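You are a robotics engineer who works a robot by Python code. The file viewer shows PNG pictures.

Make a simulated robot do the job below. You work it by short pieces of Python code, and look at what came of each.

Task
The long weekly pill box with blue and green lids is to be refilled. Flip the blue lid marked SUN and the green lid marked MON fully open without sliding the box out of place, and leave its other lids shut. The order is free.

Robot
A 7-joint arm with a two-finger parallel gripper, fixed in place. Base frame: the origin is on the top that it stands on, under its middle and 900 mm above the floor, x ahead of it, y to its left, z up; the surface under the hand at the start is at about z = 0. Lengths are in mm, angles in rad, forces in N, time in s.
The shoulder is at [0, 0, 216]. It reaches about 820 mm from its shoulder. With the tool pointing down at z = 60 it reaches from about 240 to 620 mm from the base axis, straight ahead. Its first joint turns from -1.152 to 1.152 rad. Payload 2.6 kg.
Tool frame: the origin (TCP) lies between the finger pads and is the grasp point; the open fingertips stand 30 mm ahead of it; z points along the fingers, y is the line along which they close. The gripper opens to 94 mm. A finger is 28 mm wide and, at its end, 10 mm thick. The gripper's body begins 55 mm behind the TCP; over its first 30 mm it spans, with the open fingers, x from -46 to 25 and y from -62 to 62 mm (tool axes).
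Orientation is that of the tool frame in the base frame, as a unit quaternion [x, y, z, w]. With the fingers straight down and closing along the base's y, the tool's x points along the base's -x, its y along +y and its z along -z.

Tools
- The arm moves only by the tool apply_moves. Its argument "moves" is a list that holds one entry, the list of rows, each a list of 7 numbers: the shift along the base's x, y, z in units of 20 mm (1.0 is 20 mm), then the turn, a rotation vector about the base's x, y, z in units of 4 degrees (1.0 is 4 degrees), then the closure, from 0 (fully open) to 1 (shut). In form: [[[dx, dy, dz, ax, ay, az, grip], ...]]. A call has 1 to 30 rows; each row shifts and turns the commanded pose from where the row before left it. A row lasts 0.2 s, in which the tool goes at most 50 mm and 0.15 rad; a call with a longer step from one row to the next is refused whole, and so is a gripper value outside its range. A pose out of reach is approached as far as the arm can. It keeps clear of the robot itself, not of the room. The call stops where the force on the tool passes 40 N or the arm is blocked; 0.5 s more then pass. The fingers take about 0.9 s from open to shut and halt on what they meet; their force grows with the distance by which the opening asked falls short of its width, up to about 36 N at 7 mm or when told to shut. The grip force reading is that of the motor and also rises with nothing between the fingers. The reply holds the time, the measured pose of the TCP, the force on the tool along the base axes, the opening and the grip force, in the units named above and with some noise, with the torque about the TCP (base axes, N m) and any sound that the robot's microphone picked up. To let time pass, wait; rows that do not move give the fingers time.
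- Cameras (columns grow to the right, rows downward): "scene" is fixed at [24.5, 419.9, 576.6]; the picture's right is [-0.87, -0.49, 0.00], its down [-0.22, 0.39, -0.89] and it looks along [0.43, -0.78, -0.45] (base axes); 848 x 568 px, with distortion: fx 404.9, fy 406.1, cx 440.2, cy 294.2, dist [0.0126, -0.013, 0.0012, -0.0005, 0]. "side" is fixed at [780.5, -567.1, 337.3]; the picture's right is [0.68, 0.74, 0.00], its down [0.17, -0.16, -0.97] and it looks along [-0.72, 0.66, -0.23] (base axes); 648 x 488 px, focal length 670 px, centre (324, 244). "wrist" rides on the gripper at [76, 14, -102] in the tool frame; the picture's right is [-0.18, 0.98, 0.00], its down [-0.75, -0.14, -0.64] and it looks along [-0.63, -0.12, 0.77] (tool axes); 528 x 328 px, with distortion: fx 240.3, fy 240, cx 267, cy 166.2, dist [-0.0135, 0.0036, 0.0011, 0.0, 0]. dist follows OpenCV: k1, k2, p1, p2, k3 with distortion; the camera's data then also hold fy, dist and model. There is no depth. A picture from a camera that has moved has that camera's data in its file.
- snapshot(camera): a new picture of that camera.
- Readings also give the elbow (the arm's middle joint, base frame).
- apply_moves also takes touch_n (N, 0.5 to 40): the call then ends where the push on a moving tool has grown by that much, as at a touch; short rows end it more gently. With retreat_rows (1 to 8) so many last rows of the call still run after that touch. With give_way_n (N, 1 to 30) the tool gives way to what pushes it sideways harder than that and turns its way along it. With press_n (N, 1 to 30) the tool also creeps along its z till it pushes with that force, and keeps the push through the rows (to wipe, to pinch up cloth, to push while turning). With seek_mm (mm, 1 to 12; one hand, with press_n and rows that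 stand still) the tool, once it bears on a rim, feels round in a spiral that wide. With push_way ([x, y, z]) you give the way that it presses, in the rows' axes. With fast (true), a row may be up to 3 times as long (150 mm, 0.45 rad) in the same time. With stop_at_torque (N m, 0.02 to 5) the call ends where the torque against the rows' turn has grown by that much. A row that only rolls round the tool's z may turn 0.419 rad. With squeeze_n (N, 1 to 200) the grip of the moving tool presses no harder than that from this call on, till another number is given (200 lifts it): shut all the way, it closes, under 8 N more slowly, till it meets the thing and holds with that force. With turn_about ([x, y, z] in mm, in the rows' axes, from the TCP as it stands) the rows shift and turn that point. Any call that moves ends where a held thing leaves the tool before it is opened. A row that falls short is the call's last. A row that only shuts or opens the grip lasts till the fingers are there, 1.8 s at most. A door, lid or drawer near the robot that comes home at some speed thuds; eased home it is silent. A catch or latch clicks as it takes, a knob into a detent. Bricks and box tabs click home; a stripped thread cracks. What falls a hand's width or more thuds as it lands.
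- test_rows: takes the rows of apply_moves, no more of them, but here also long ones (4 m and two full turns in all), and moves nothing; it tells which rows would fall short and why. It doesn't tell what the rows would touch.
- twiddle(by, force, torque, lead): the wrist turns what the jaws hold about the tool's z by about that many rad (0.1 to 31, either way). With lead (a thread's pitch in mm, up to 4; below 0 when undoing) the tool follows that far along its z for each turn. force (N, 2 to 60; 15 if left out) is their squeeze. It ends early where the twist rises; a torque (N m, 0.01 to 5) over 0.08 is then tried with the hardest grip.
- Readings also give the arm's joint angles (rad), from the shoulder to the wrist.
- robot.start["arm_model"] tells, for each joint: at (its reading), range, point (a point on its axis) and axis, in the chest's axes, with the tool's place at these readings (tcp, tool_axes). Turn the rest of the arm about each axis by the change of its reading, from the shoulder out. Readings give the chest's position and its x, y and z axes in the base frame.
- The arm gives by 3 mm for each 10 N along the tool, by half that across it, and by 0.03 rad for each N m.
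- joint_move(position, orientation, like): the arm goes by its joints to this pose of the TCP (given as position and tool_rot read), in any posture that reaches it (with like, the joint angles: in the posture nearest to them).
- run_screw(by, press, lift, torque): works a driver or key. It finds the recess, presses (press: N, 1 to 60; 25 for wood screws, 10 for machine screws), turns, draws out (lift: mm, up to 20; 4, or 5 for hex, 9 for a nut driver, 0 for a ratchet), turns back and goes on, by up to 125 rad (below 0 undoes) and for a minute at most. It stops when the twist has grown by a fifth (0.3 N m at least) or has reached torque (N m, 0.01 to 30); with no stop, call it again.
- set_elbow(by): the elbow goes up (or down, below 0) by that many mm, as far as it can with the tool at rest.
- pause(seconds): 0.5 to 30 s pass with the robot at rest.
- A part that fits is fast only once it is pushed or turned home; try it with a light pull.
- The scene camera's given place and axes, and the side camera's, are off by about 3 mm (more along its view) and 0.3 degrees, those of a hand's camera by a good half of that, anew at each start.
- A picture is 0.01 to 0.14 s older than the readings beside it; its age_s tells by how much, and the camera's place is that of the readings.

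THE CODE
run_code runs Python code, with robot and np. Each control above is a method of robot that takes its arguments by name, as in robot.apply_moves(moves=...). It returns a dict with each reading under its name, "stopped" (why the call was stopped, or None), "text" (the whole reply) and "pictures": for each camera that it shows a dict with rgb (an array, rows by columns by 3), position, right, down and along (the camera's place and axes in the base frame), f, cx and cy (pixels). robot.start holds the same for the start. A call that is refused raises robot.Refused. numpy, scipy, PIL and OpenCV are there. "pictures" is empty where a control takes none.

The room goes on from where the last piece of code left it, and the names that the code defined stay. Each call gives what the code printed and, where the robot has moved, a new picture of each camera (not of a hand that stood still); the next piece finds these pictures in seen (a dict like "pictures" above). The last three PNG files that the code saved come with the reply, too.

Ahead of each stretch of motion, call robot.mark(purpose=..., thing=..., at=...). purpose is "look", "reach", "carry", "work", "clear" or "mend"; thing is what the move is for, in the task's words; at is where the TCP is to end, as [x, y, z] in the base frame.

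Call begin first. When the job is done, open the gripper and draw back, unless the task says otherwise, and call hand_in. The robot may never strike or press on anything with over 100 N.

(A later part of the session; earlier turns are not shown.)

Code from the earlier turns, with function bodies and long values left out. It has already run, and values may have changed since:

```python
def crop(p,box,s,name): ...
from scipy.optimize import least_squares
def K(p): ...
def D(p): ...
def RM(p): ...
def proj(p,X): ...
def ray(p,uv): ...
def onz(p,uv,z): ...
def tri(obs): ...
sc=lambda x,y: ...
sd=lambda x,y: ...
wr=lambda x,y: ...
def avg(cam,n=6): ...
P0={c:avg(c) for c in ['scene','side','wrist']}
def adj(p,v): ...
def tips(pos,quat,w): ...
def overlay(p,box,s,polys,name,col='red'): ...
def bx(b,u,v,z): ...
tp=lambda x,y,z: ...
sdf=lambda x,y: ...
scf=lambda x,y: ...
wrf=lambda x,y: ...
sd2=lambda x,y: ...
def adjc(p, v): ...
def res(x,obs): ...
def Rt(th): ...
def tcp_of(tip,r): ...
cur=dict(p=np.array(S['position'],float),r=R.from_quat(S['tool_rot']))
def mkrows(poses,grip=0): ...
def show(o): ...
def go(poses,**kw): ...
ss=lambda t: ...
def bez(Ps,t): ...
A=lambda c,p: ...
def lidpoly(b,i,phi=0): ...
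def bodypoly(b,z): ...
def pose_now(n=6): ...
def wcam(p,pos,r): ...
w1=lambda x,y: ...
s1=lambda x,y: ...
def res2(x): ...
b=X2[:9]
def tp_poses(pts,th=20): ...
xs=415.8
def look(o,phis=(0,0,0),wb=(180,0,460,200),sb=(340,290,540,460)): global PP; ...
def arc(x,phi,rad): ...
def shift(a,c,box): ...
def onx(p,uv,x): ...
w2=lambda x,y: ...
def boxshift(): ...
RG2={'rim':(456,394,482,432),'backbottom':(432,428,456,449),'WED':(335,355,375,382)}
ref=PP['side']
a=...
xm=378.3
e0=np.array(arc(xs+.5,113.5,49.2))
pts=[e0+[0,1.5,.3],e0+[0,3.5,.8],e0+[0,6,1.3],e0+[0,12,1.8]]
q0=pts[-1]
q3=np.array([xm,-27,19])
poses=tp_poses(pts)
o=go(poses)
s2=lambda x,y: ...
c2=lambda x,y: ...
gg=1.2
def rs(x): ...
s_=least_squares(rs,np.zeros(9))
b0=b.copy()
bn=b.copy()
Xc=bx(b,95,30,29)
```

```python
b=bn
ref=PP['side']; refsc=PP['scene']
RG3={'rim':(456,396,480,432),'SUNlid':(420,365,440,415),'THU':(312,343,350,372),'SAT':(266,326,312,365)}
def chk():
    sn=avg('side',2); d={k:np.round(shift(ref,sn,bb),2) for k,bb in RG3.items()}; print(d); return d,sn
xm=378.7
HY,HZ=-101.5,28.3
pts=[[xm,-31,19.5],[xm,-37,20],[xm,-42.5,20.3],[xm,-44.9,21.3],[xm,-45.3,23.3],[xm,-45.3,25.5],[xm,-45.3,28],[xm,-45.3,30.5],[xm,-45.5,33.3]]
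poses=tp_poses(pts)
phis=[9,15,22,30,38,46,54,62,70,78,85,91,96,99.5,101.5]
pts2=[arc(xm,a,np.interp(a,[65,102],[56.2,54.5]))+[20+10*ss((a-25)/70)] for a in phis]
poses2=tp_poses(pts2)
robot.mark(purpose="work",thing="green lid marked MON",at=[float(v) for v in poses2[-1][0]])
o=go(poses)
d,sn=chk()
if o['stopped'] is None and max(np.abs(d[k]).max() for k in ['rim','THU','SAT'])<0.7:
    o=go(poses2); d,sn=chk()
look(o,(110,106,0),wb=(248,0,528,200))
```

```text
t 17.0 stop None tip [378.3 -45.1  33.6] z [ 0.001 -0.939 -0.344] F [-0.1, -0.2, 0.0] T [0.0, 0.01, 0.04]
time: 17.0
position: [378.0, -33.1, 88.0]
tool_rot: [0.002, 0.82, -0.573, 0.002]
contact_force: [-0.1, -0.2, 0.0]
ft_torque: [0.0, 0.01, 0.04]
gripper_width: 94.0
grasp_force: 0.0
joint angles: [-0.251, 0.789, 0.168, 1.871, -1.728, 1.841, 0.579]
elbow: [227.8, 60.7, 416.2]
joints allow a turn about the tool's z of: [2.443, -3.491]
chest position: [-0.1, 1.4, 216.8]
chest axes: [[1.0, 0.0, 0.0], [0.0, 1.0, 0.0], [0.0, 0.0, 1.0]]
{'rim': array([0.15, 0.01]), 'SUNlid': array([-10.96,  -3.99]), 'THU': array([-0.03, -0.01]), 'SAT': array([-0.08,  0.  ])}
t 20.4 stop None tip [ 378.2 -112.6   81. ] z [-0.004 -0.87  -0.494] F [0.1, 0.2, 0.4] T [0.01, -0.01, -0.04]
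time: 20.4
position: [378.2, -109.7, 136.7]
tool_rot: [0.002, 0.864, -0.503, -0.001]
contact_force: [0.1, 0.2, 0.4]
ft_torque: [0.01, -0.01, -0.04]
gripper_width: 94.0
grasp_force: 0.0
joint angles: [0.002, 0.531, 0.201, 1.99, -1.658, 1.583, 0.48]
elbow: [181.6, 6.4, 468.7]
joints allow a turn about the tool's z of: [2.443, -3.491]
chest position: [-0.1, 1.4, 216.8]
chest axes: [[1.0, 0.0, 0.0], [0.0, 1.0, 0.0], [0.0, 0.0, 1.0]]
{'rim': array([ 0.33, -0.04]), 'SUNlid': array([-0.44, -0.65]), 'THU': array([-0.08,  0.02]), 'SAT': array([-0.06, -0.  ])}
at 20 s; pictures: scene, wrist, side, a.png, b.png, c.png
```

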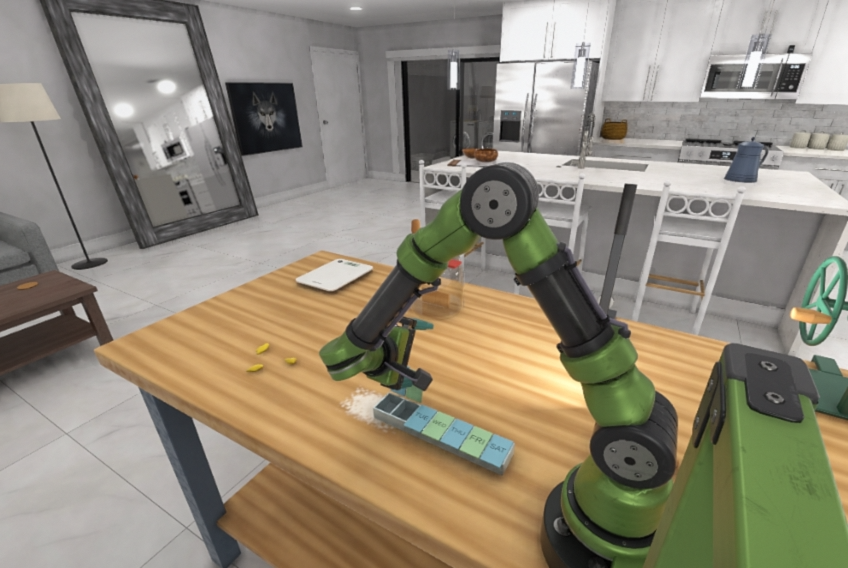

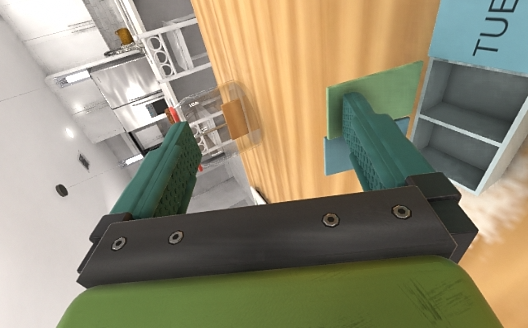

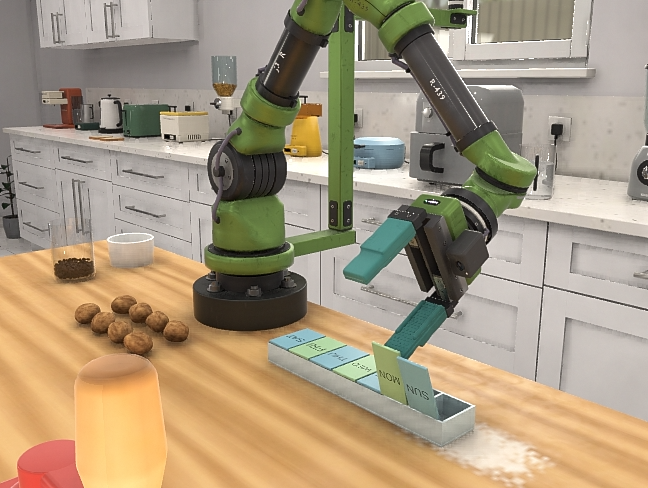

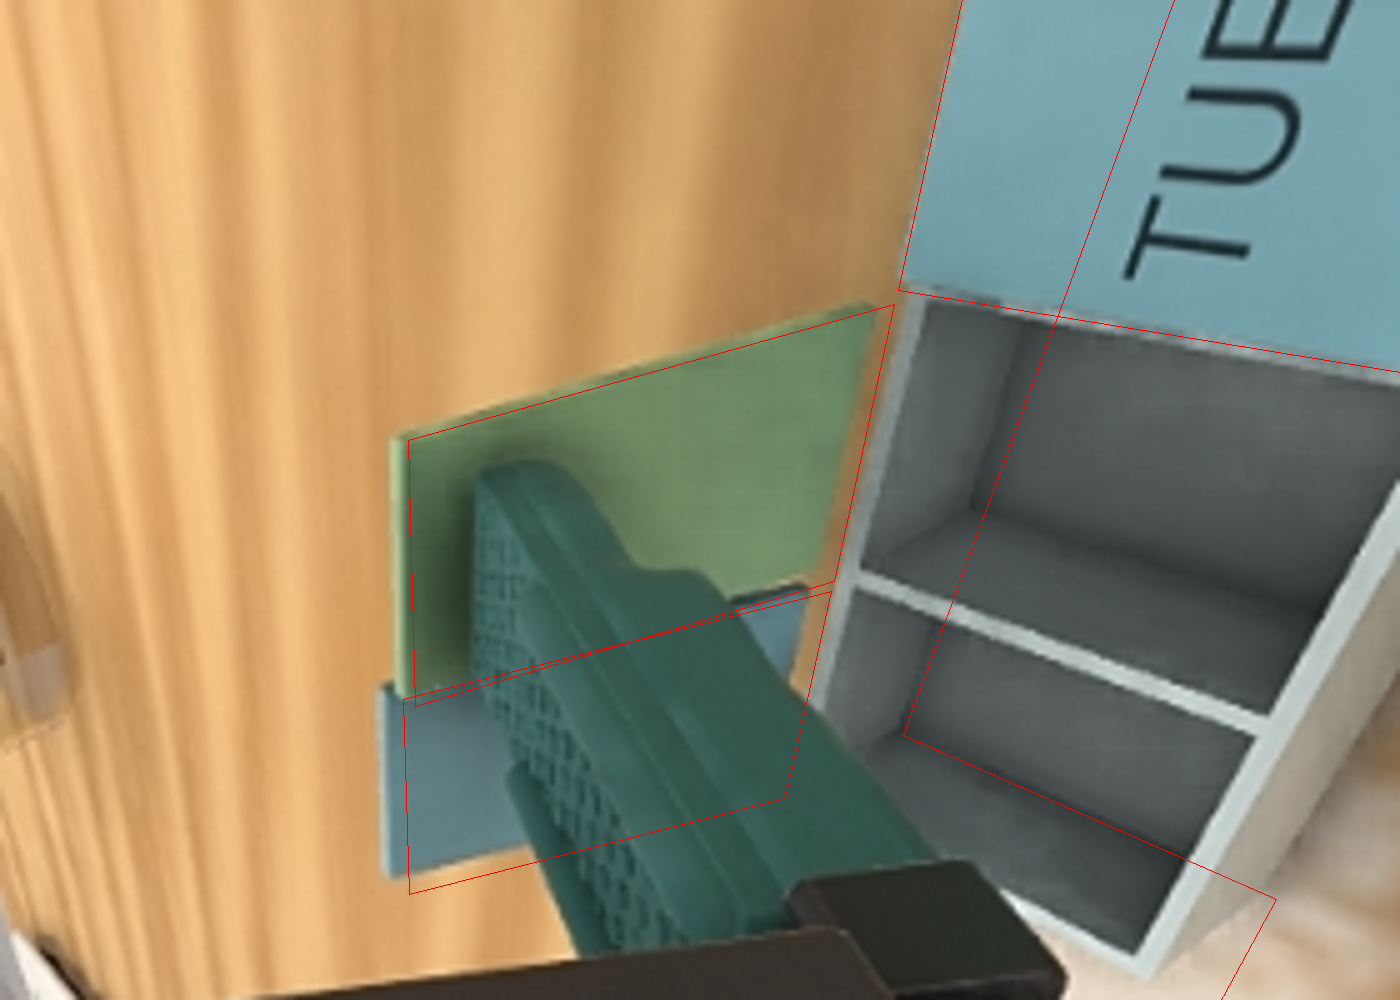

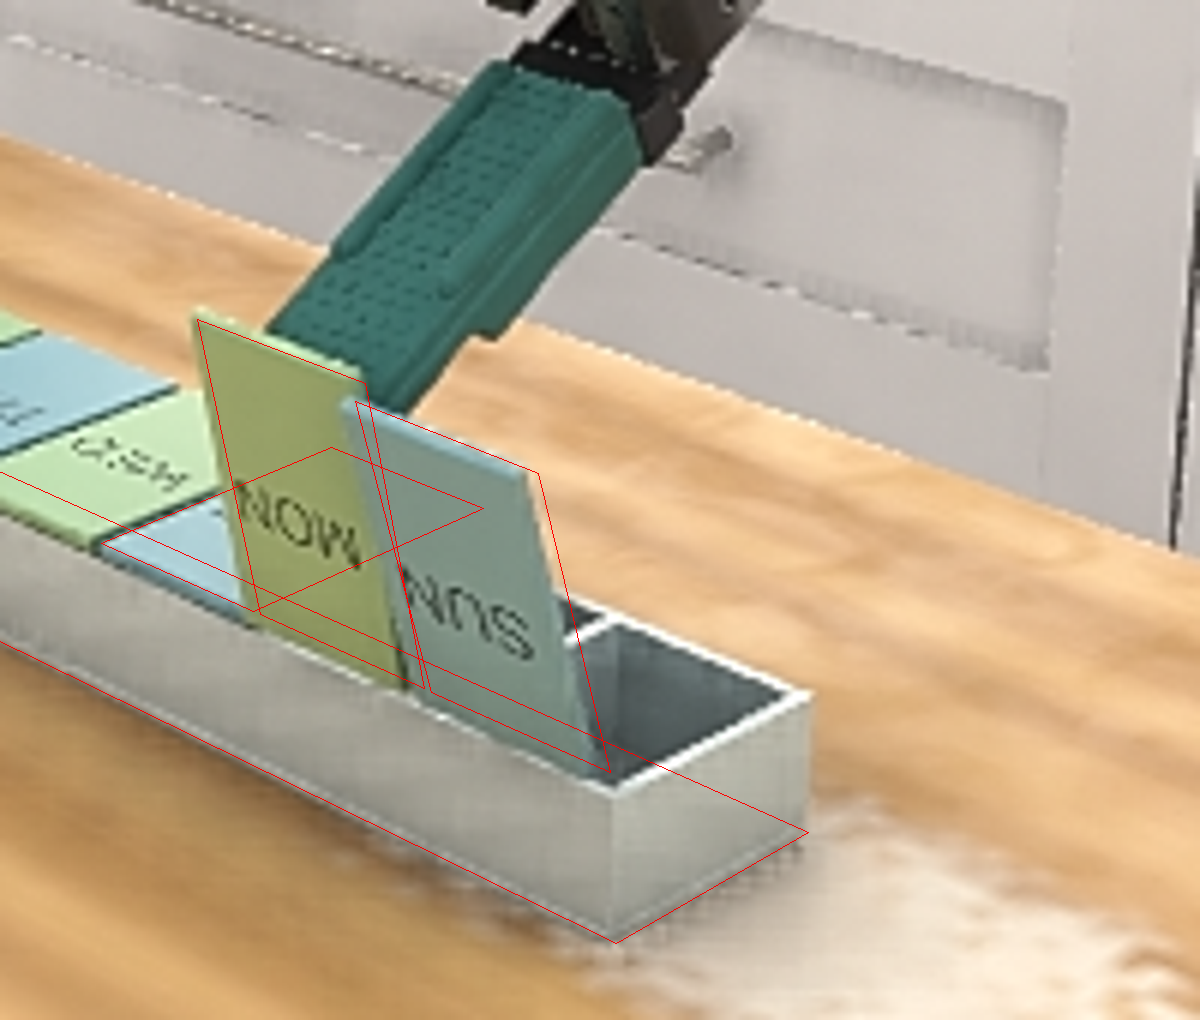

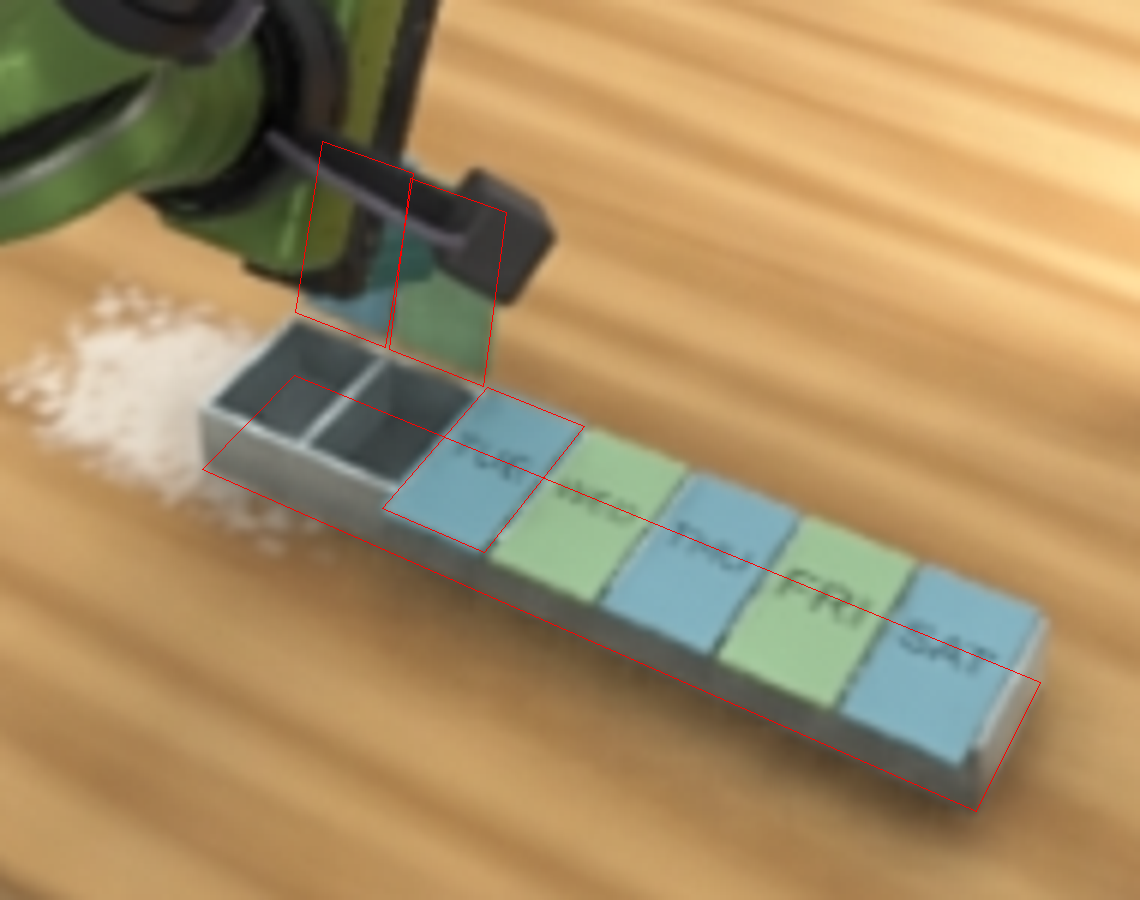

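```python
ref=PP['side']
RG3={'rim':(456,396,480,432),'SUNlid':(420,368,440,412),'THU':(312,343,350,372),'SAT':(266,326,312,365)}
a=101.5
robot.mark(purpose="work",thing="green lid marked MON",at=[float(v) for v in tcp_of(arc(xm,107.3,54.3),Rt(30))])
poses=tp_poses([arc(xm,v,54.4)+[30] for v in (104,106,107.3)]); a=107.3
o=go(poses); d,sn=chk()
look(o,(110,110,0),wb=(248,0,528,200))
```

```text
t 21.2 stop None tip [ 378.8 -119.2   79.6] z [-0.003 -0.87  -0.494] F [0.2, 0.7, 0.0] T [-0.01, 0.01, 0.02]
time: 21.2
position: [378.8, -116.3, 135.3]
tool_rot: [0.001, 0.864, -0.503, -0.001]
contact_force: [0.2, 0.7, 0.0]
ft_torque: [-0.01, 0.01, 0.02]
gripper_width: 94.0
grasp_force: 0.0
joint angles: [0.01, 0.536, 0.194, 1.991, -1.663, 1.567, 0.485]
elbow: [181.2, 0.6, 471.9]
joints allow a turn about the tool's z of: [2.443, -3.491]
chest position: [-0.1, 1.4, 216.8]
chest axes: [[1.0, 0.0, 0.0], [0.0, 1.0, 0.0], [0.0, 0.0, 1.0]]
{'rim': array([-0.03, -0.11]), 'SUNlid': array([-0.17, -0.06]), 'THU': array([-0.13, -0.02]), 'SAT': array([-0.16,  0.  ])}
at 21 s; pictures: scene, wrist, side, a.png, b.png, c.png
```

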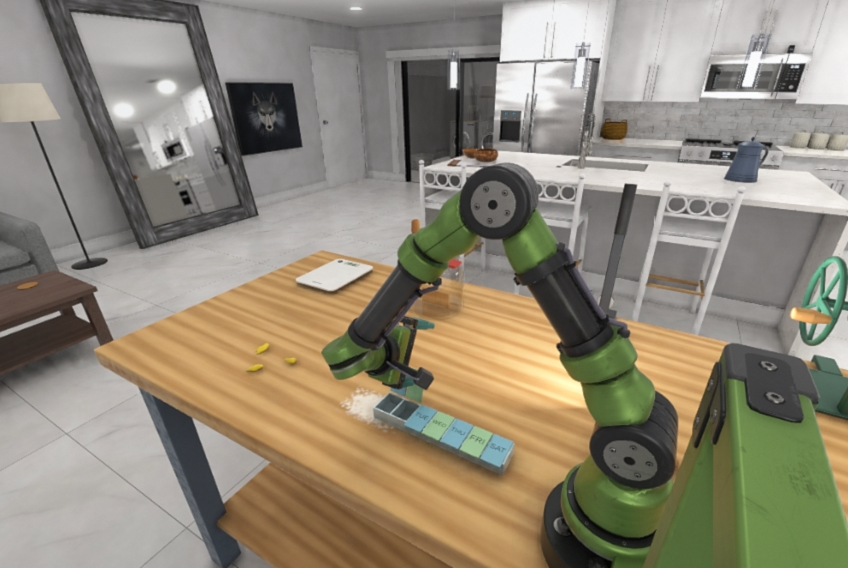

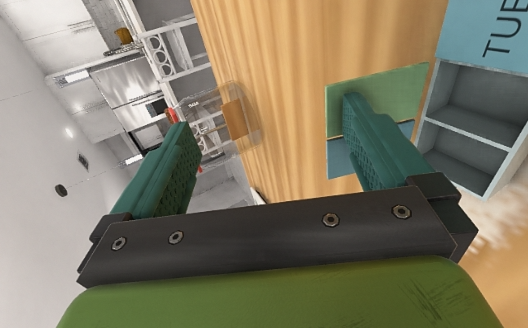

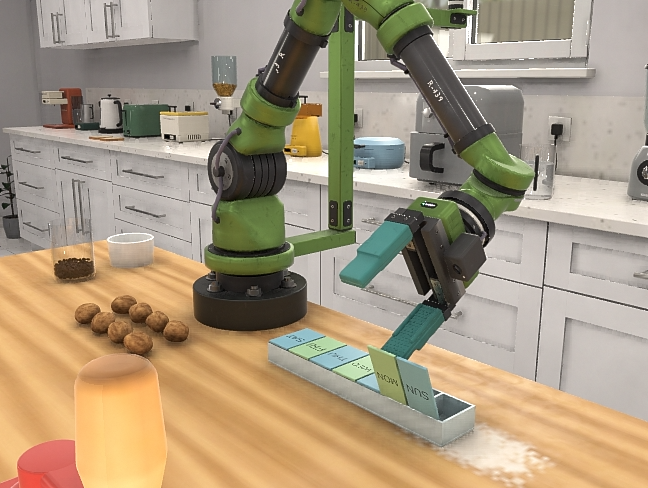

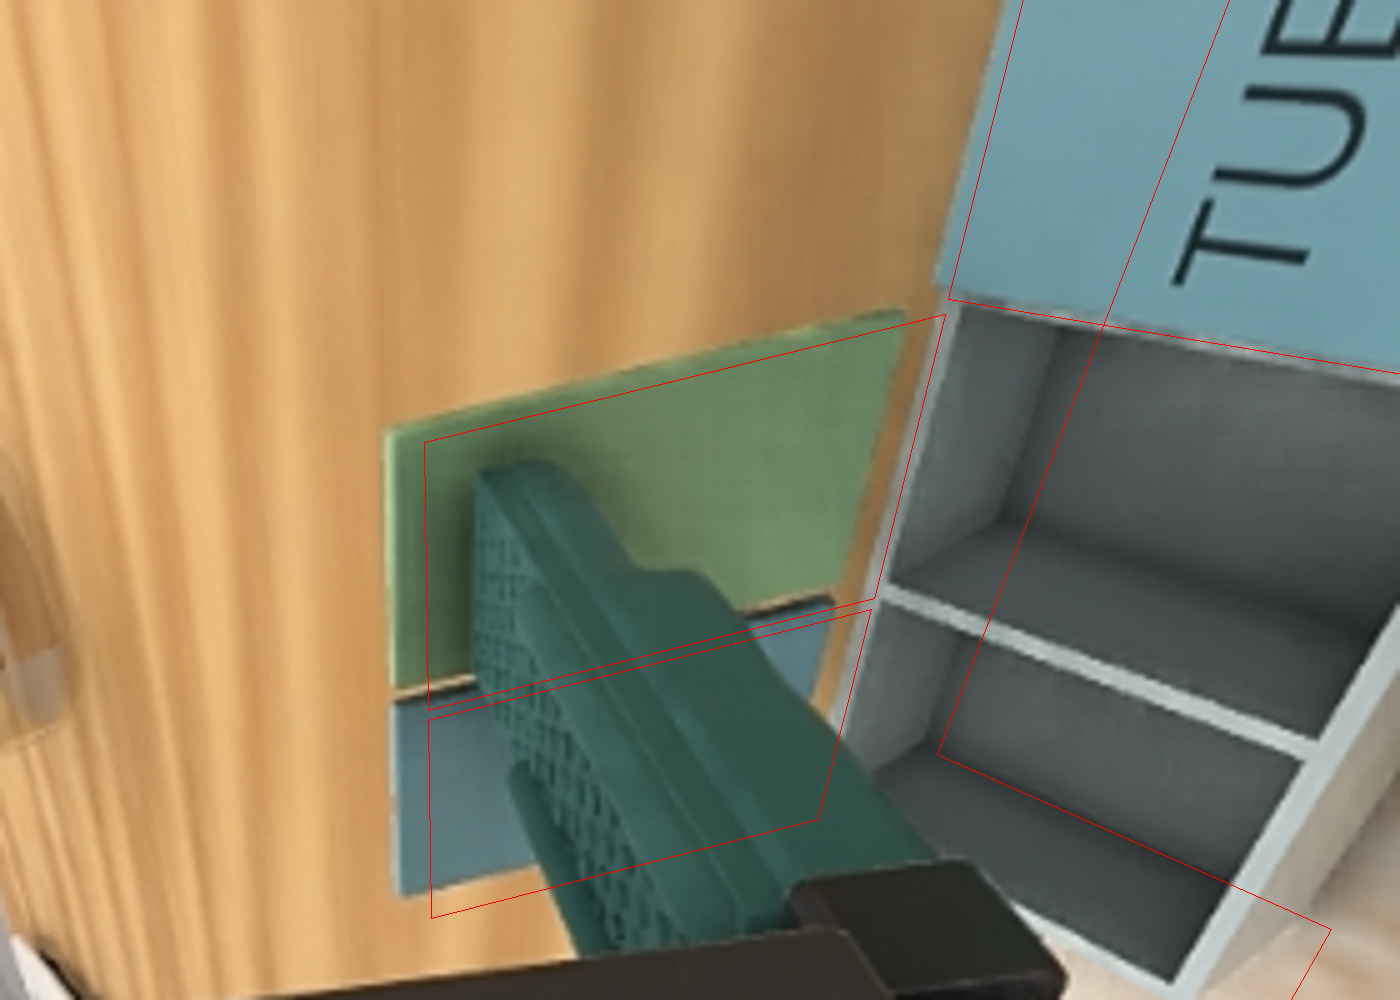

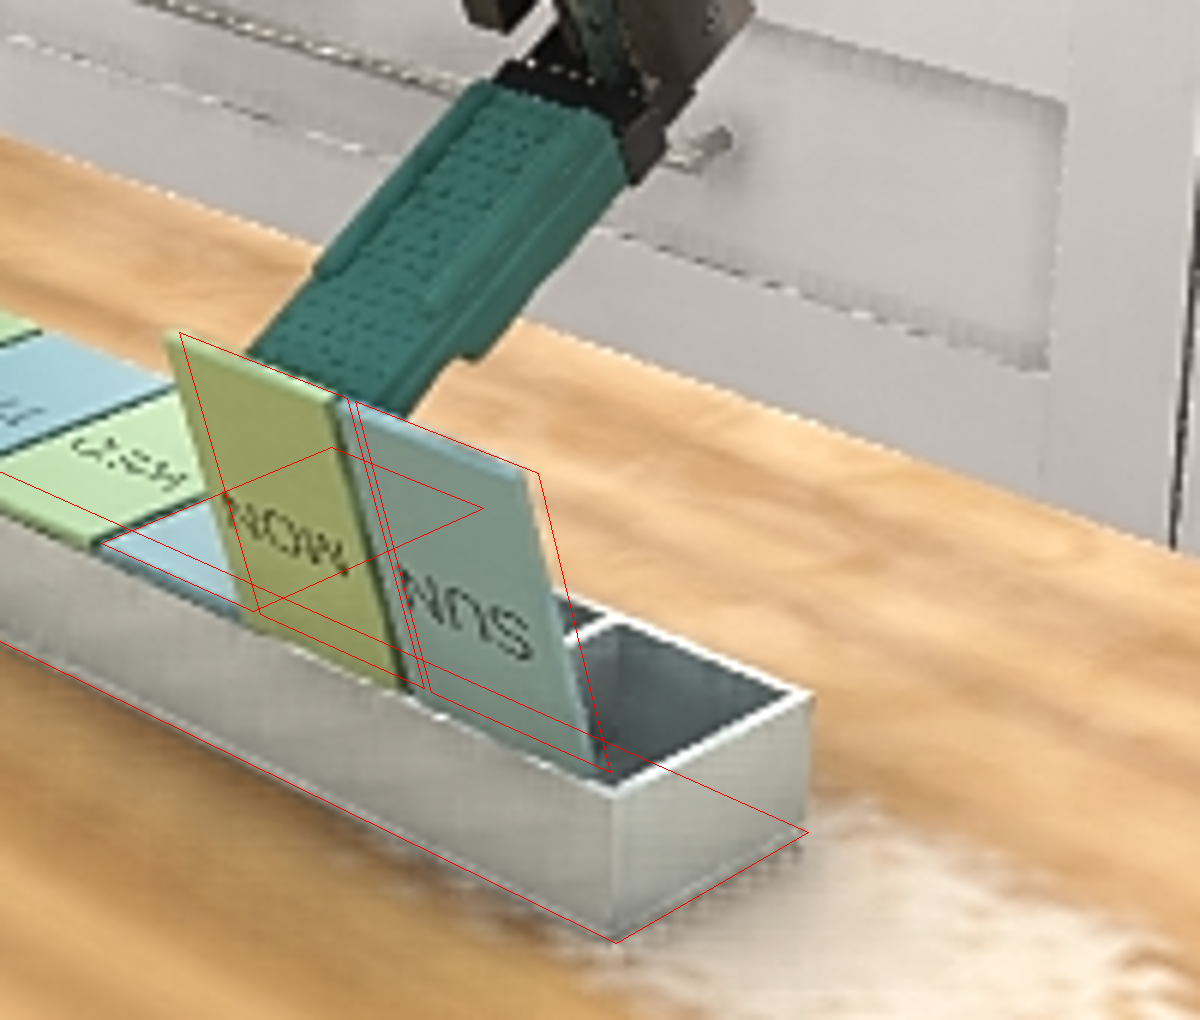

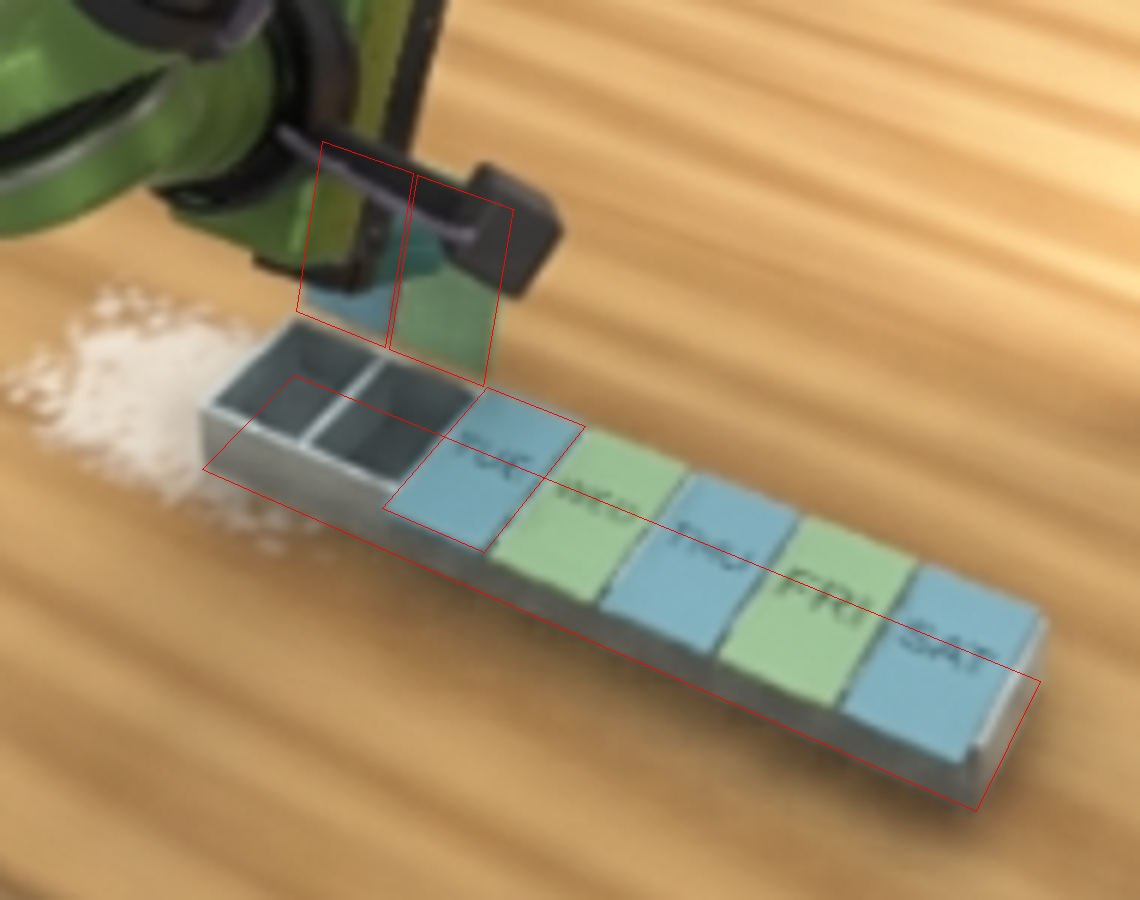

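```python
e0=np.array(arc(xm,107.3,54.4))
dirn=np.array([0,.8,.6])
pts=[list(e0+[0,2,.7])+[30],list(e0+[0,6,2.3])+[30]]+[list(e0+[0,1.5,-1]+dirn*s)+[30] for s in (16,35,62,92,118,134,140)]
poses=tp_poses(pts)
robot.mark(purpose="clear",thing="weekly pill box",at=[float(v) for v in poses[-1][0]])
o=go(poses); d,sn=chk()
PF={c:avg(c,3) for c in ['scene','side','wrist']}
crop(PF['side'],(250,310,510,470),5,'a.png'); crop(PF['scene'],(330,350,540,490),6,'b.png'); crop(PF['wrist'],(250,0,528,200),4,'c.png')
print({k:np.round(shift(P0['side'],PF['side'],bb),2) for k,bb in RG3.items() if k in('THU','SAT')})
```

```text
t 23.3 stop None tip [377.4  -4.7 162.9] z [-0.003 -0.87  -0.494] F [-0.7, -0.4, 0.0] T [0.0, 0.0, 0.0]
time: 23.3
position: [377.4, -1.8, 218.6]
tool_rot: [0.001, 0.864, -0.503, -0.001]
contact_force: [-0.7, -0.4, 0.0]
ft_torque: [0.0, 0.0, 0.0]
gripper_width: 94.0
grasp_force: 0.0
joint angles: [-0.253, 0.436, 0.216, 1.808, -1.609, 1.965, 0.173]
elbow: [146.8, 45.5, 484.5]
joints allow a turn about the tool's z of: [2.793, -3.142]
chest position: [-0.1, 1.4, 216.8]
chest axes: [[1.0, 0.0, 0.0], [0.0, 1.0, 0.0], [0.0, 0.0, 1.0]]
{'rim': array([-0.5 ,  0.14]), 'SUNlid': array([-0.37,  0.17]), 'THU': array([-0.1 ,  0.02]), 'SAT': array([-0.12,  0.04])}
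{'THU': array([-0.83,  0.52]), 'SAT': array([-0.38,  0.33])}
at 23 s; pictures: scene, wrist, side, a.png, b.png, c.png
```

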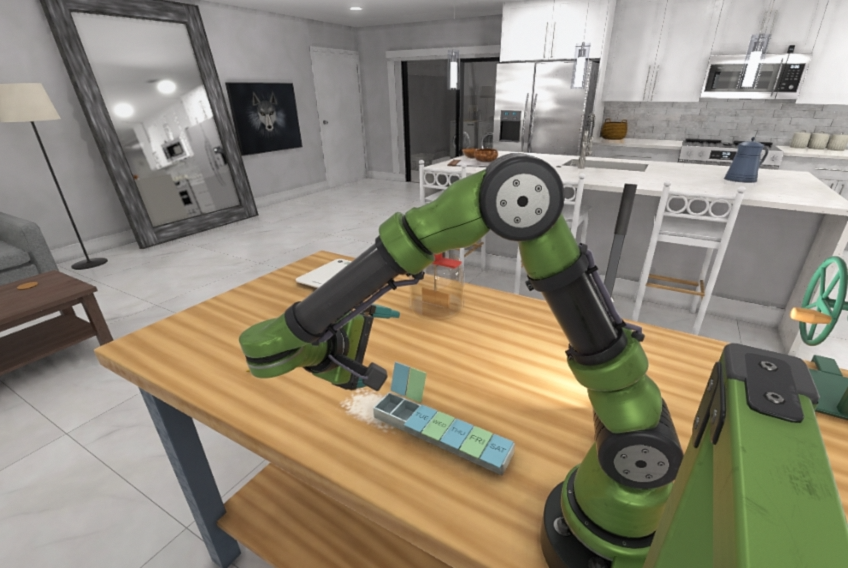

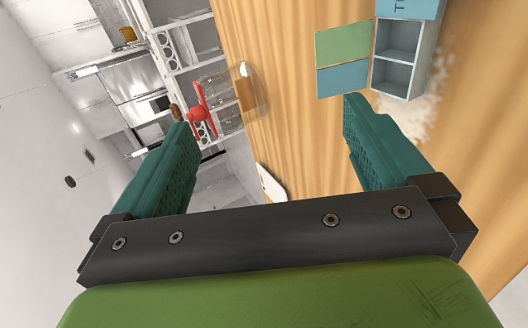

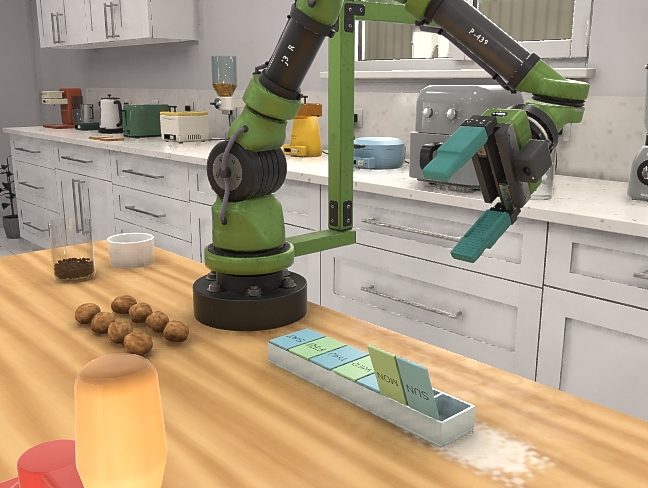

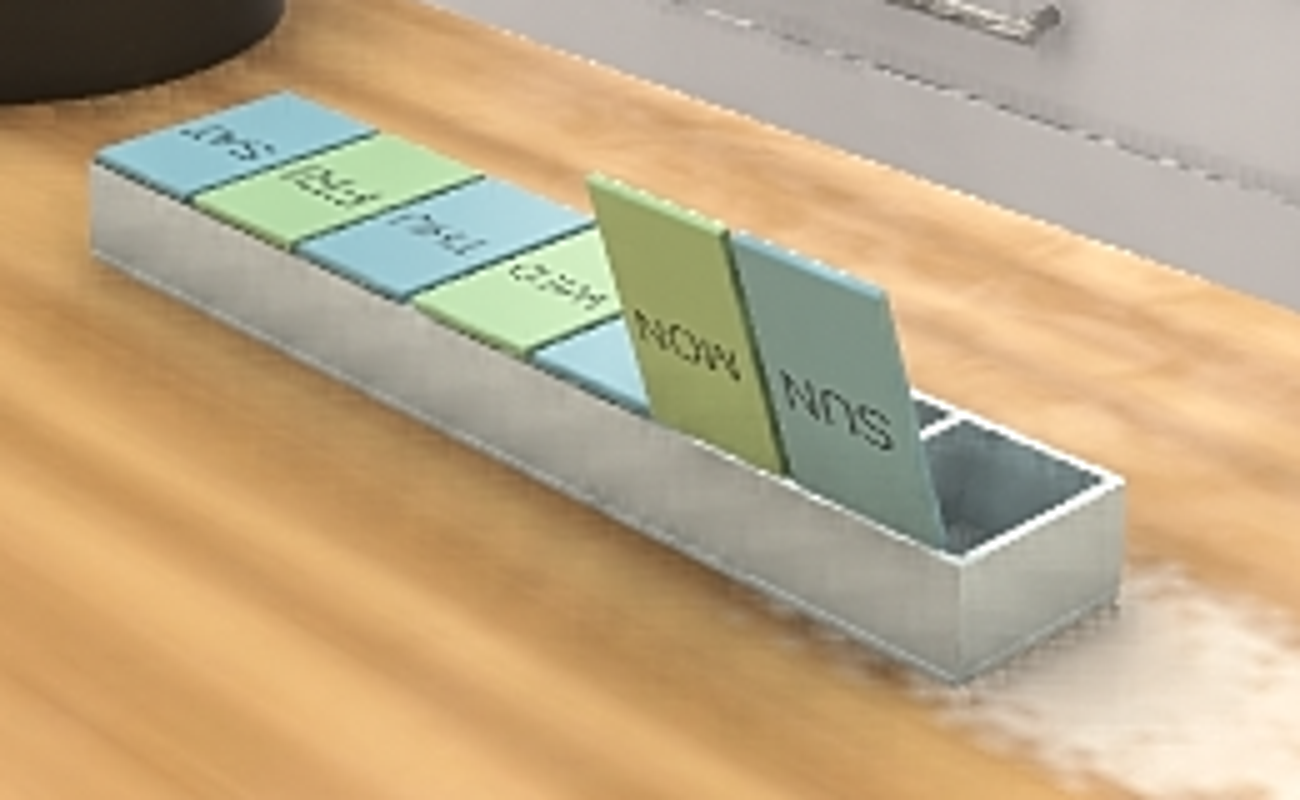

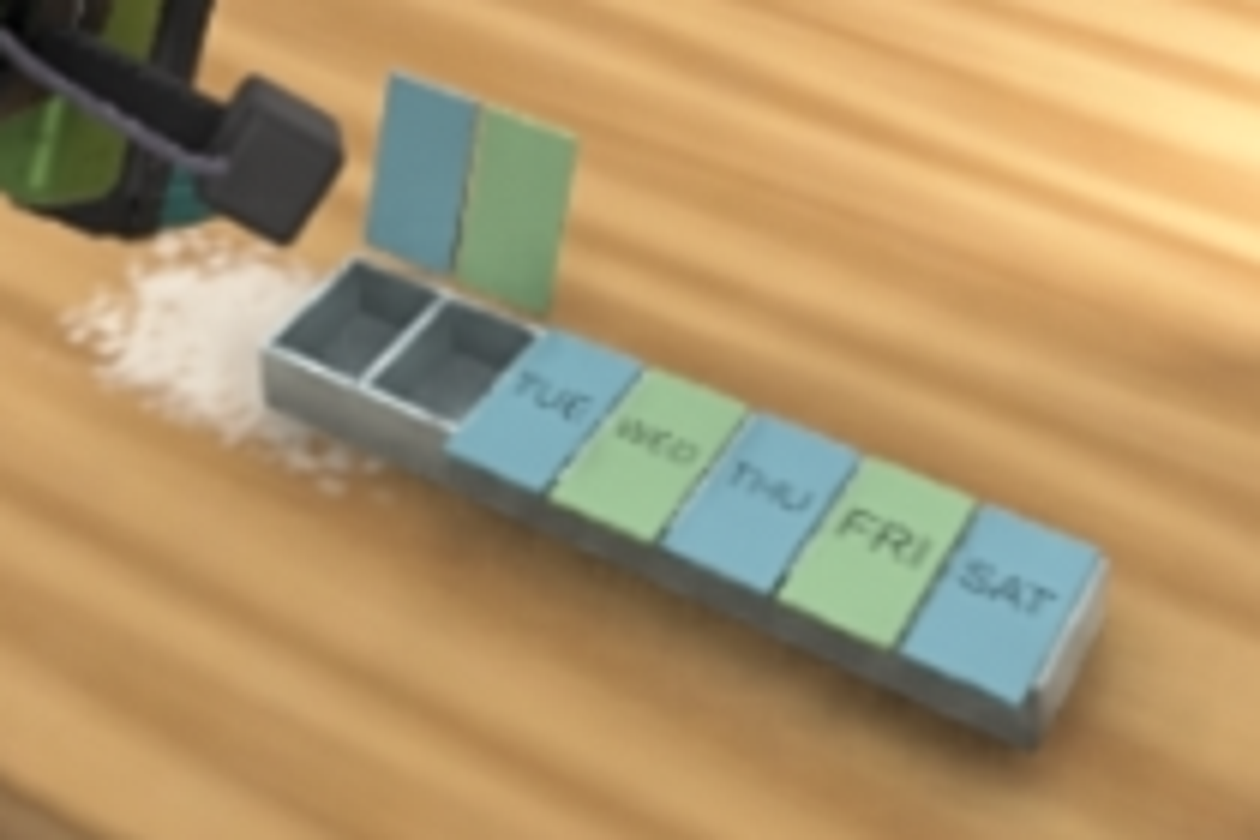

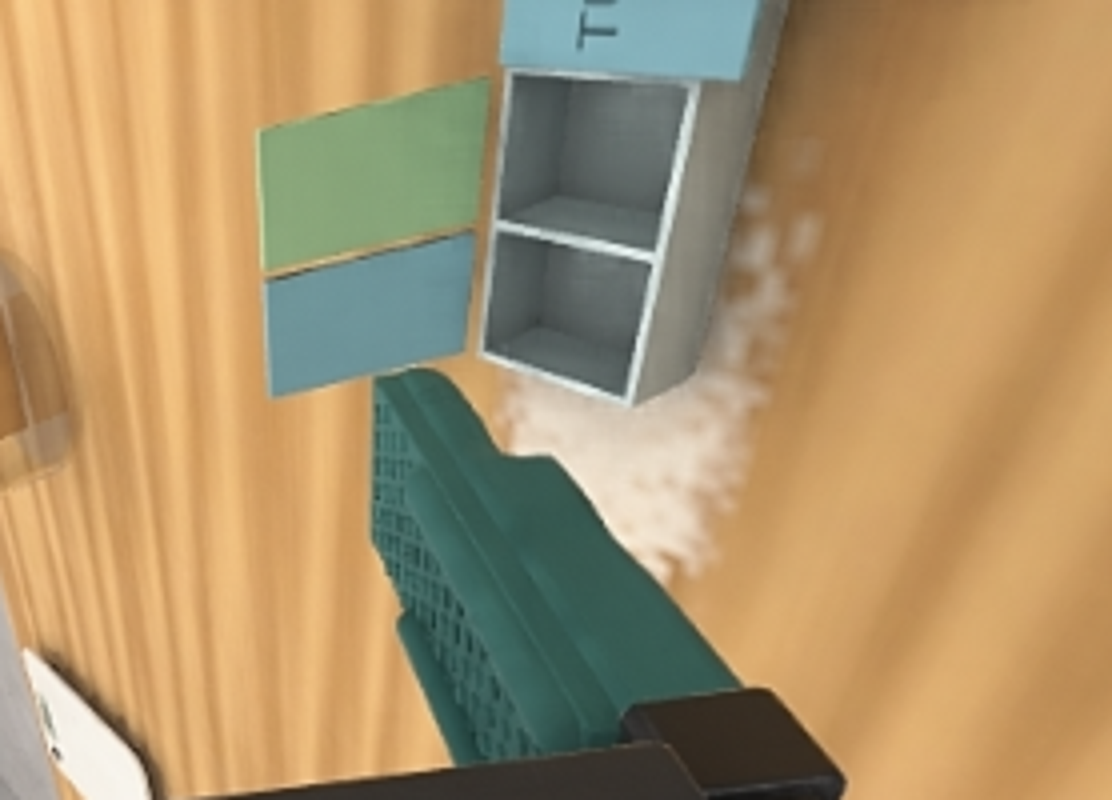

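Request:
hand_in()

```text
Handed in.
```

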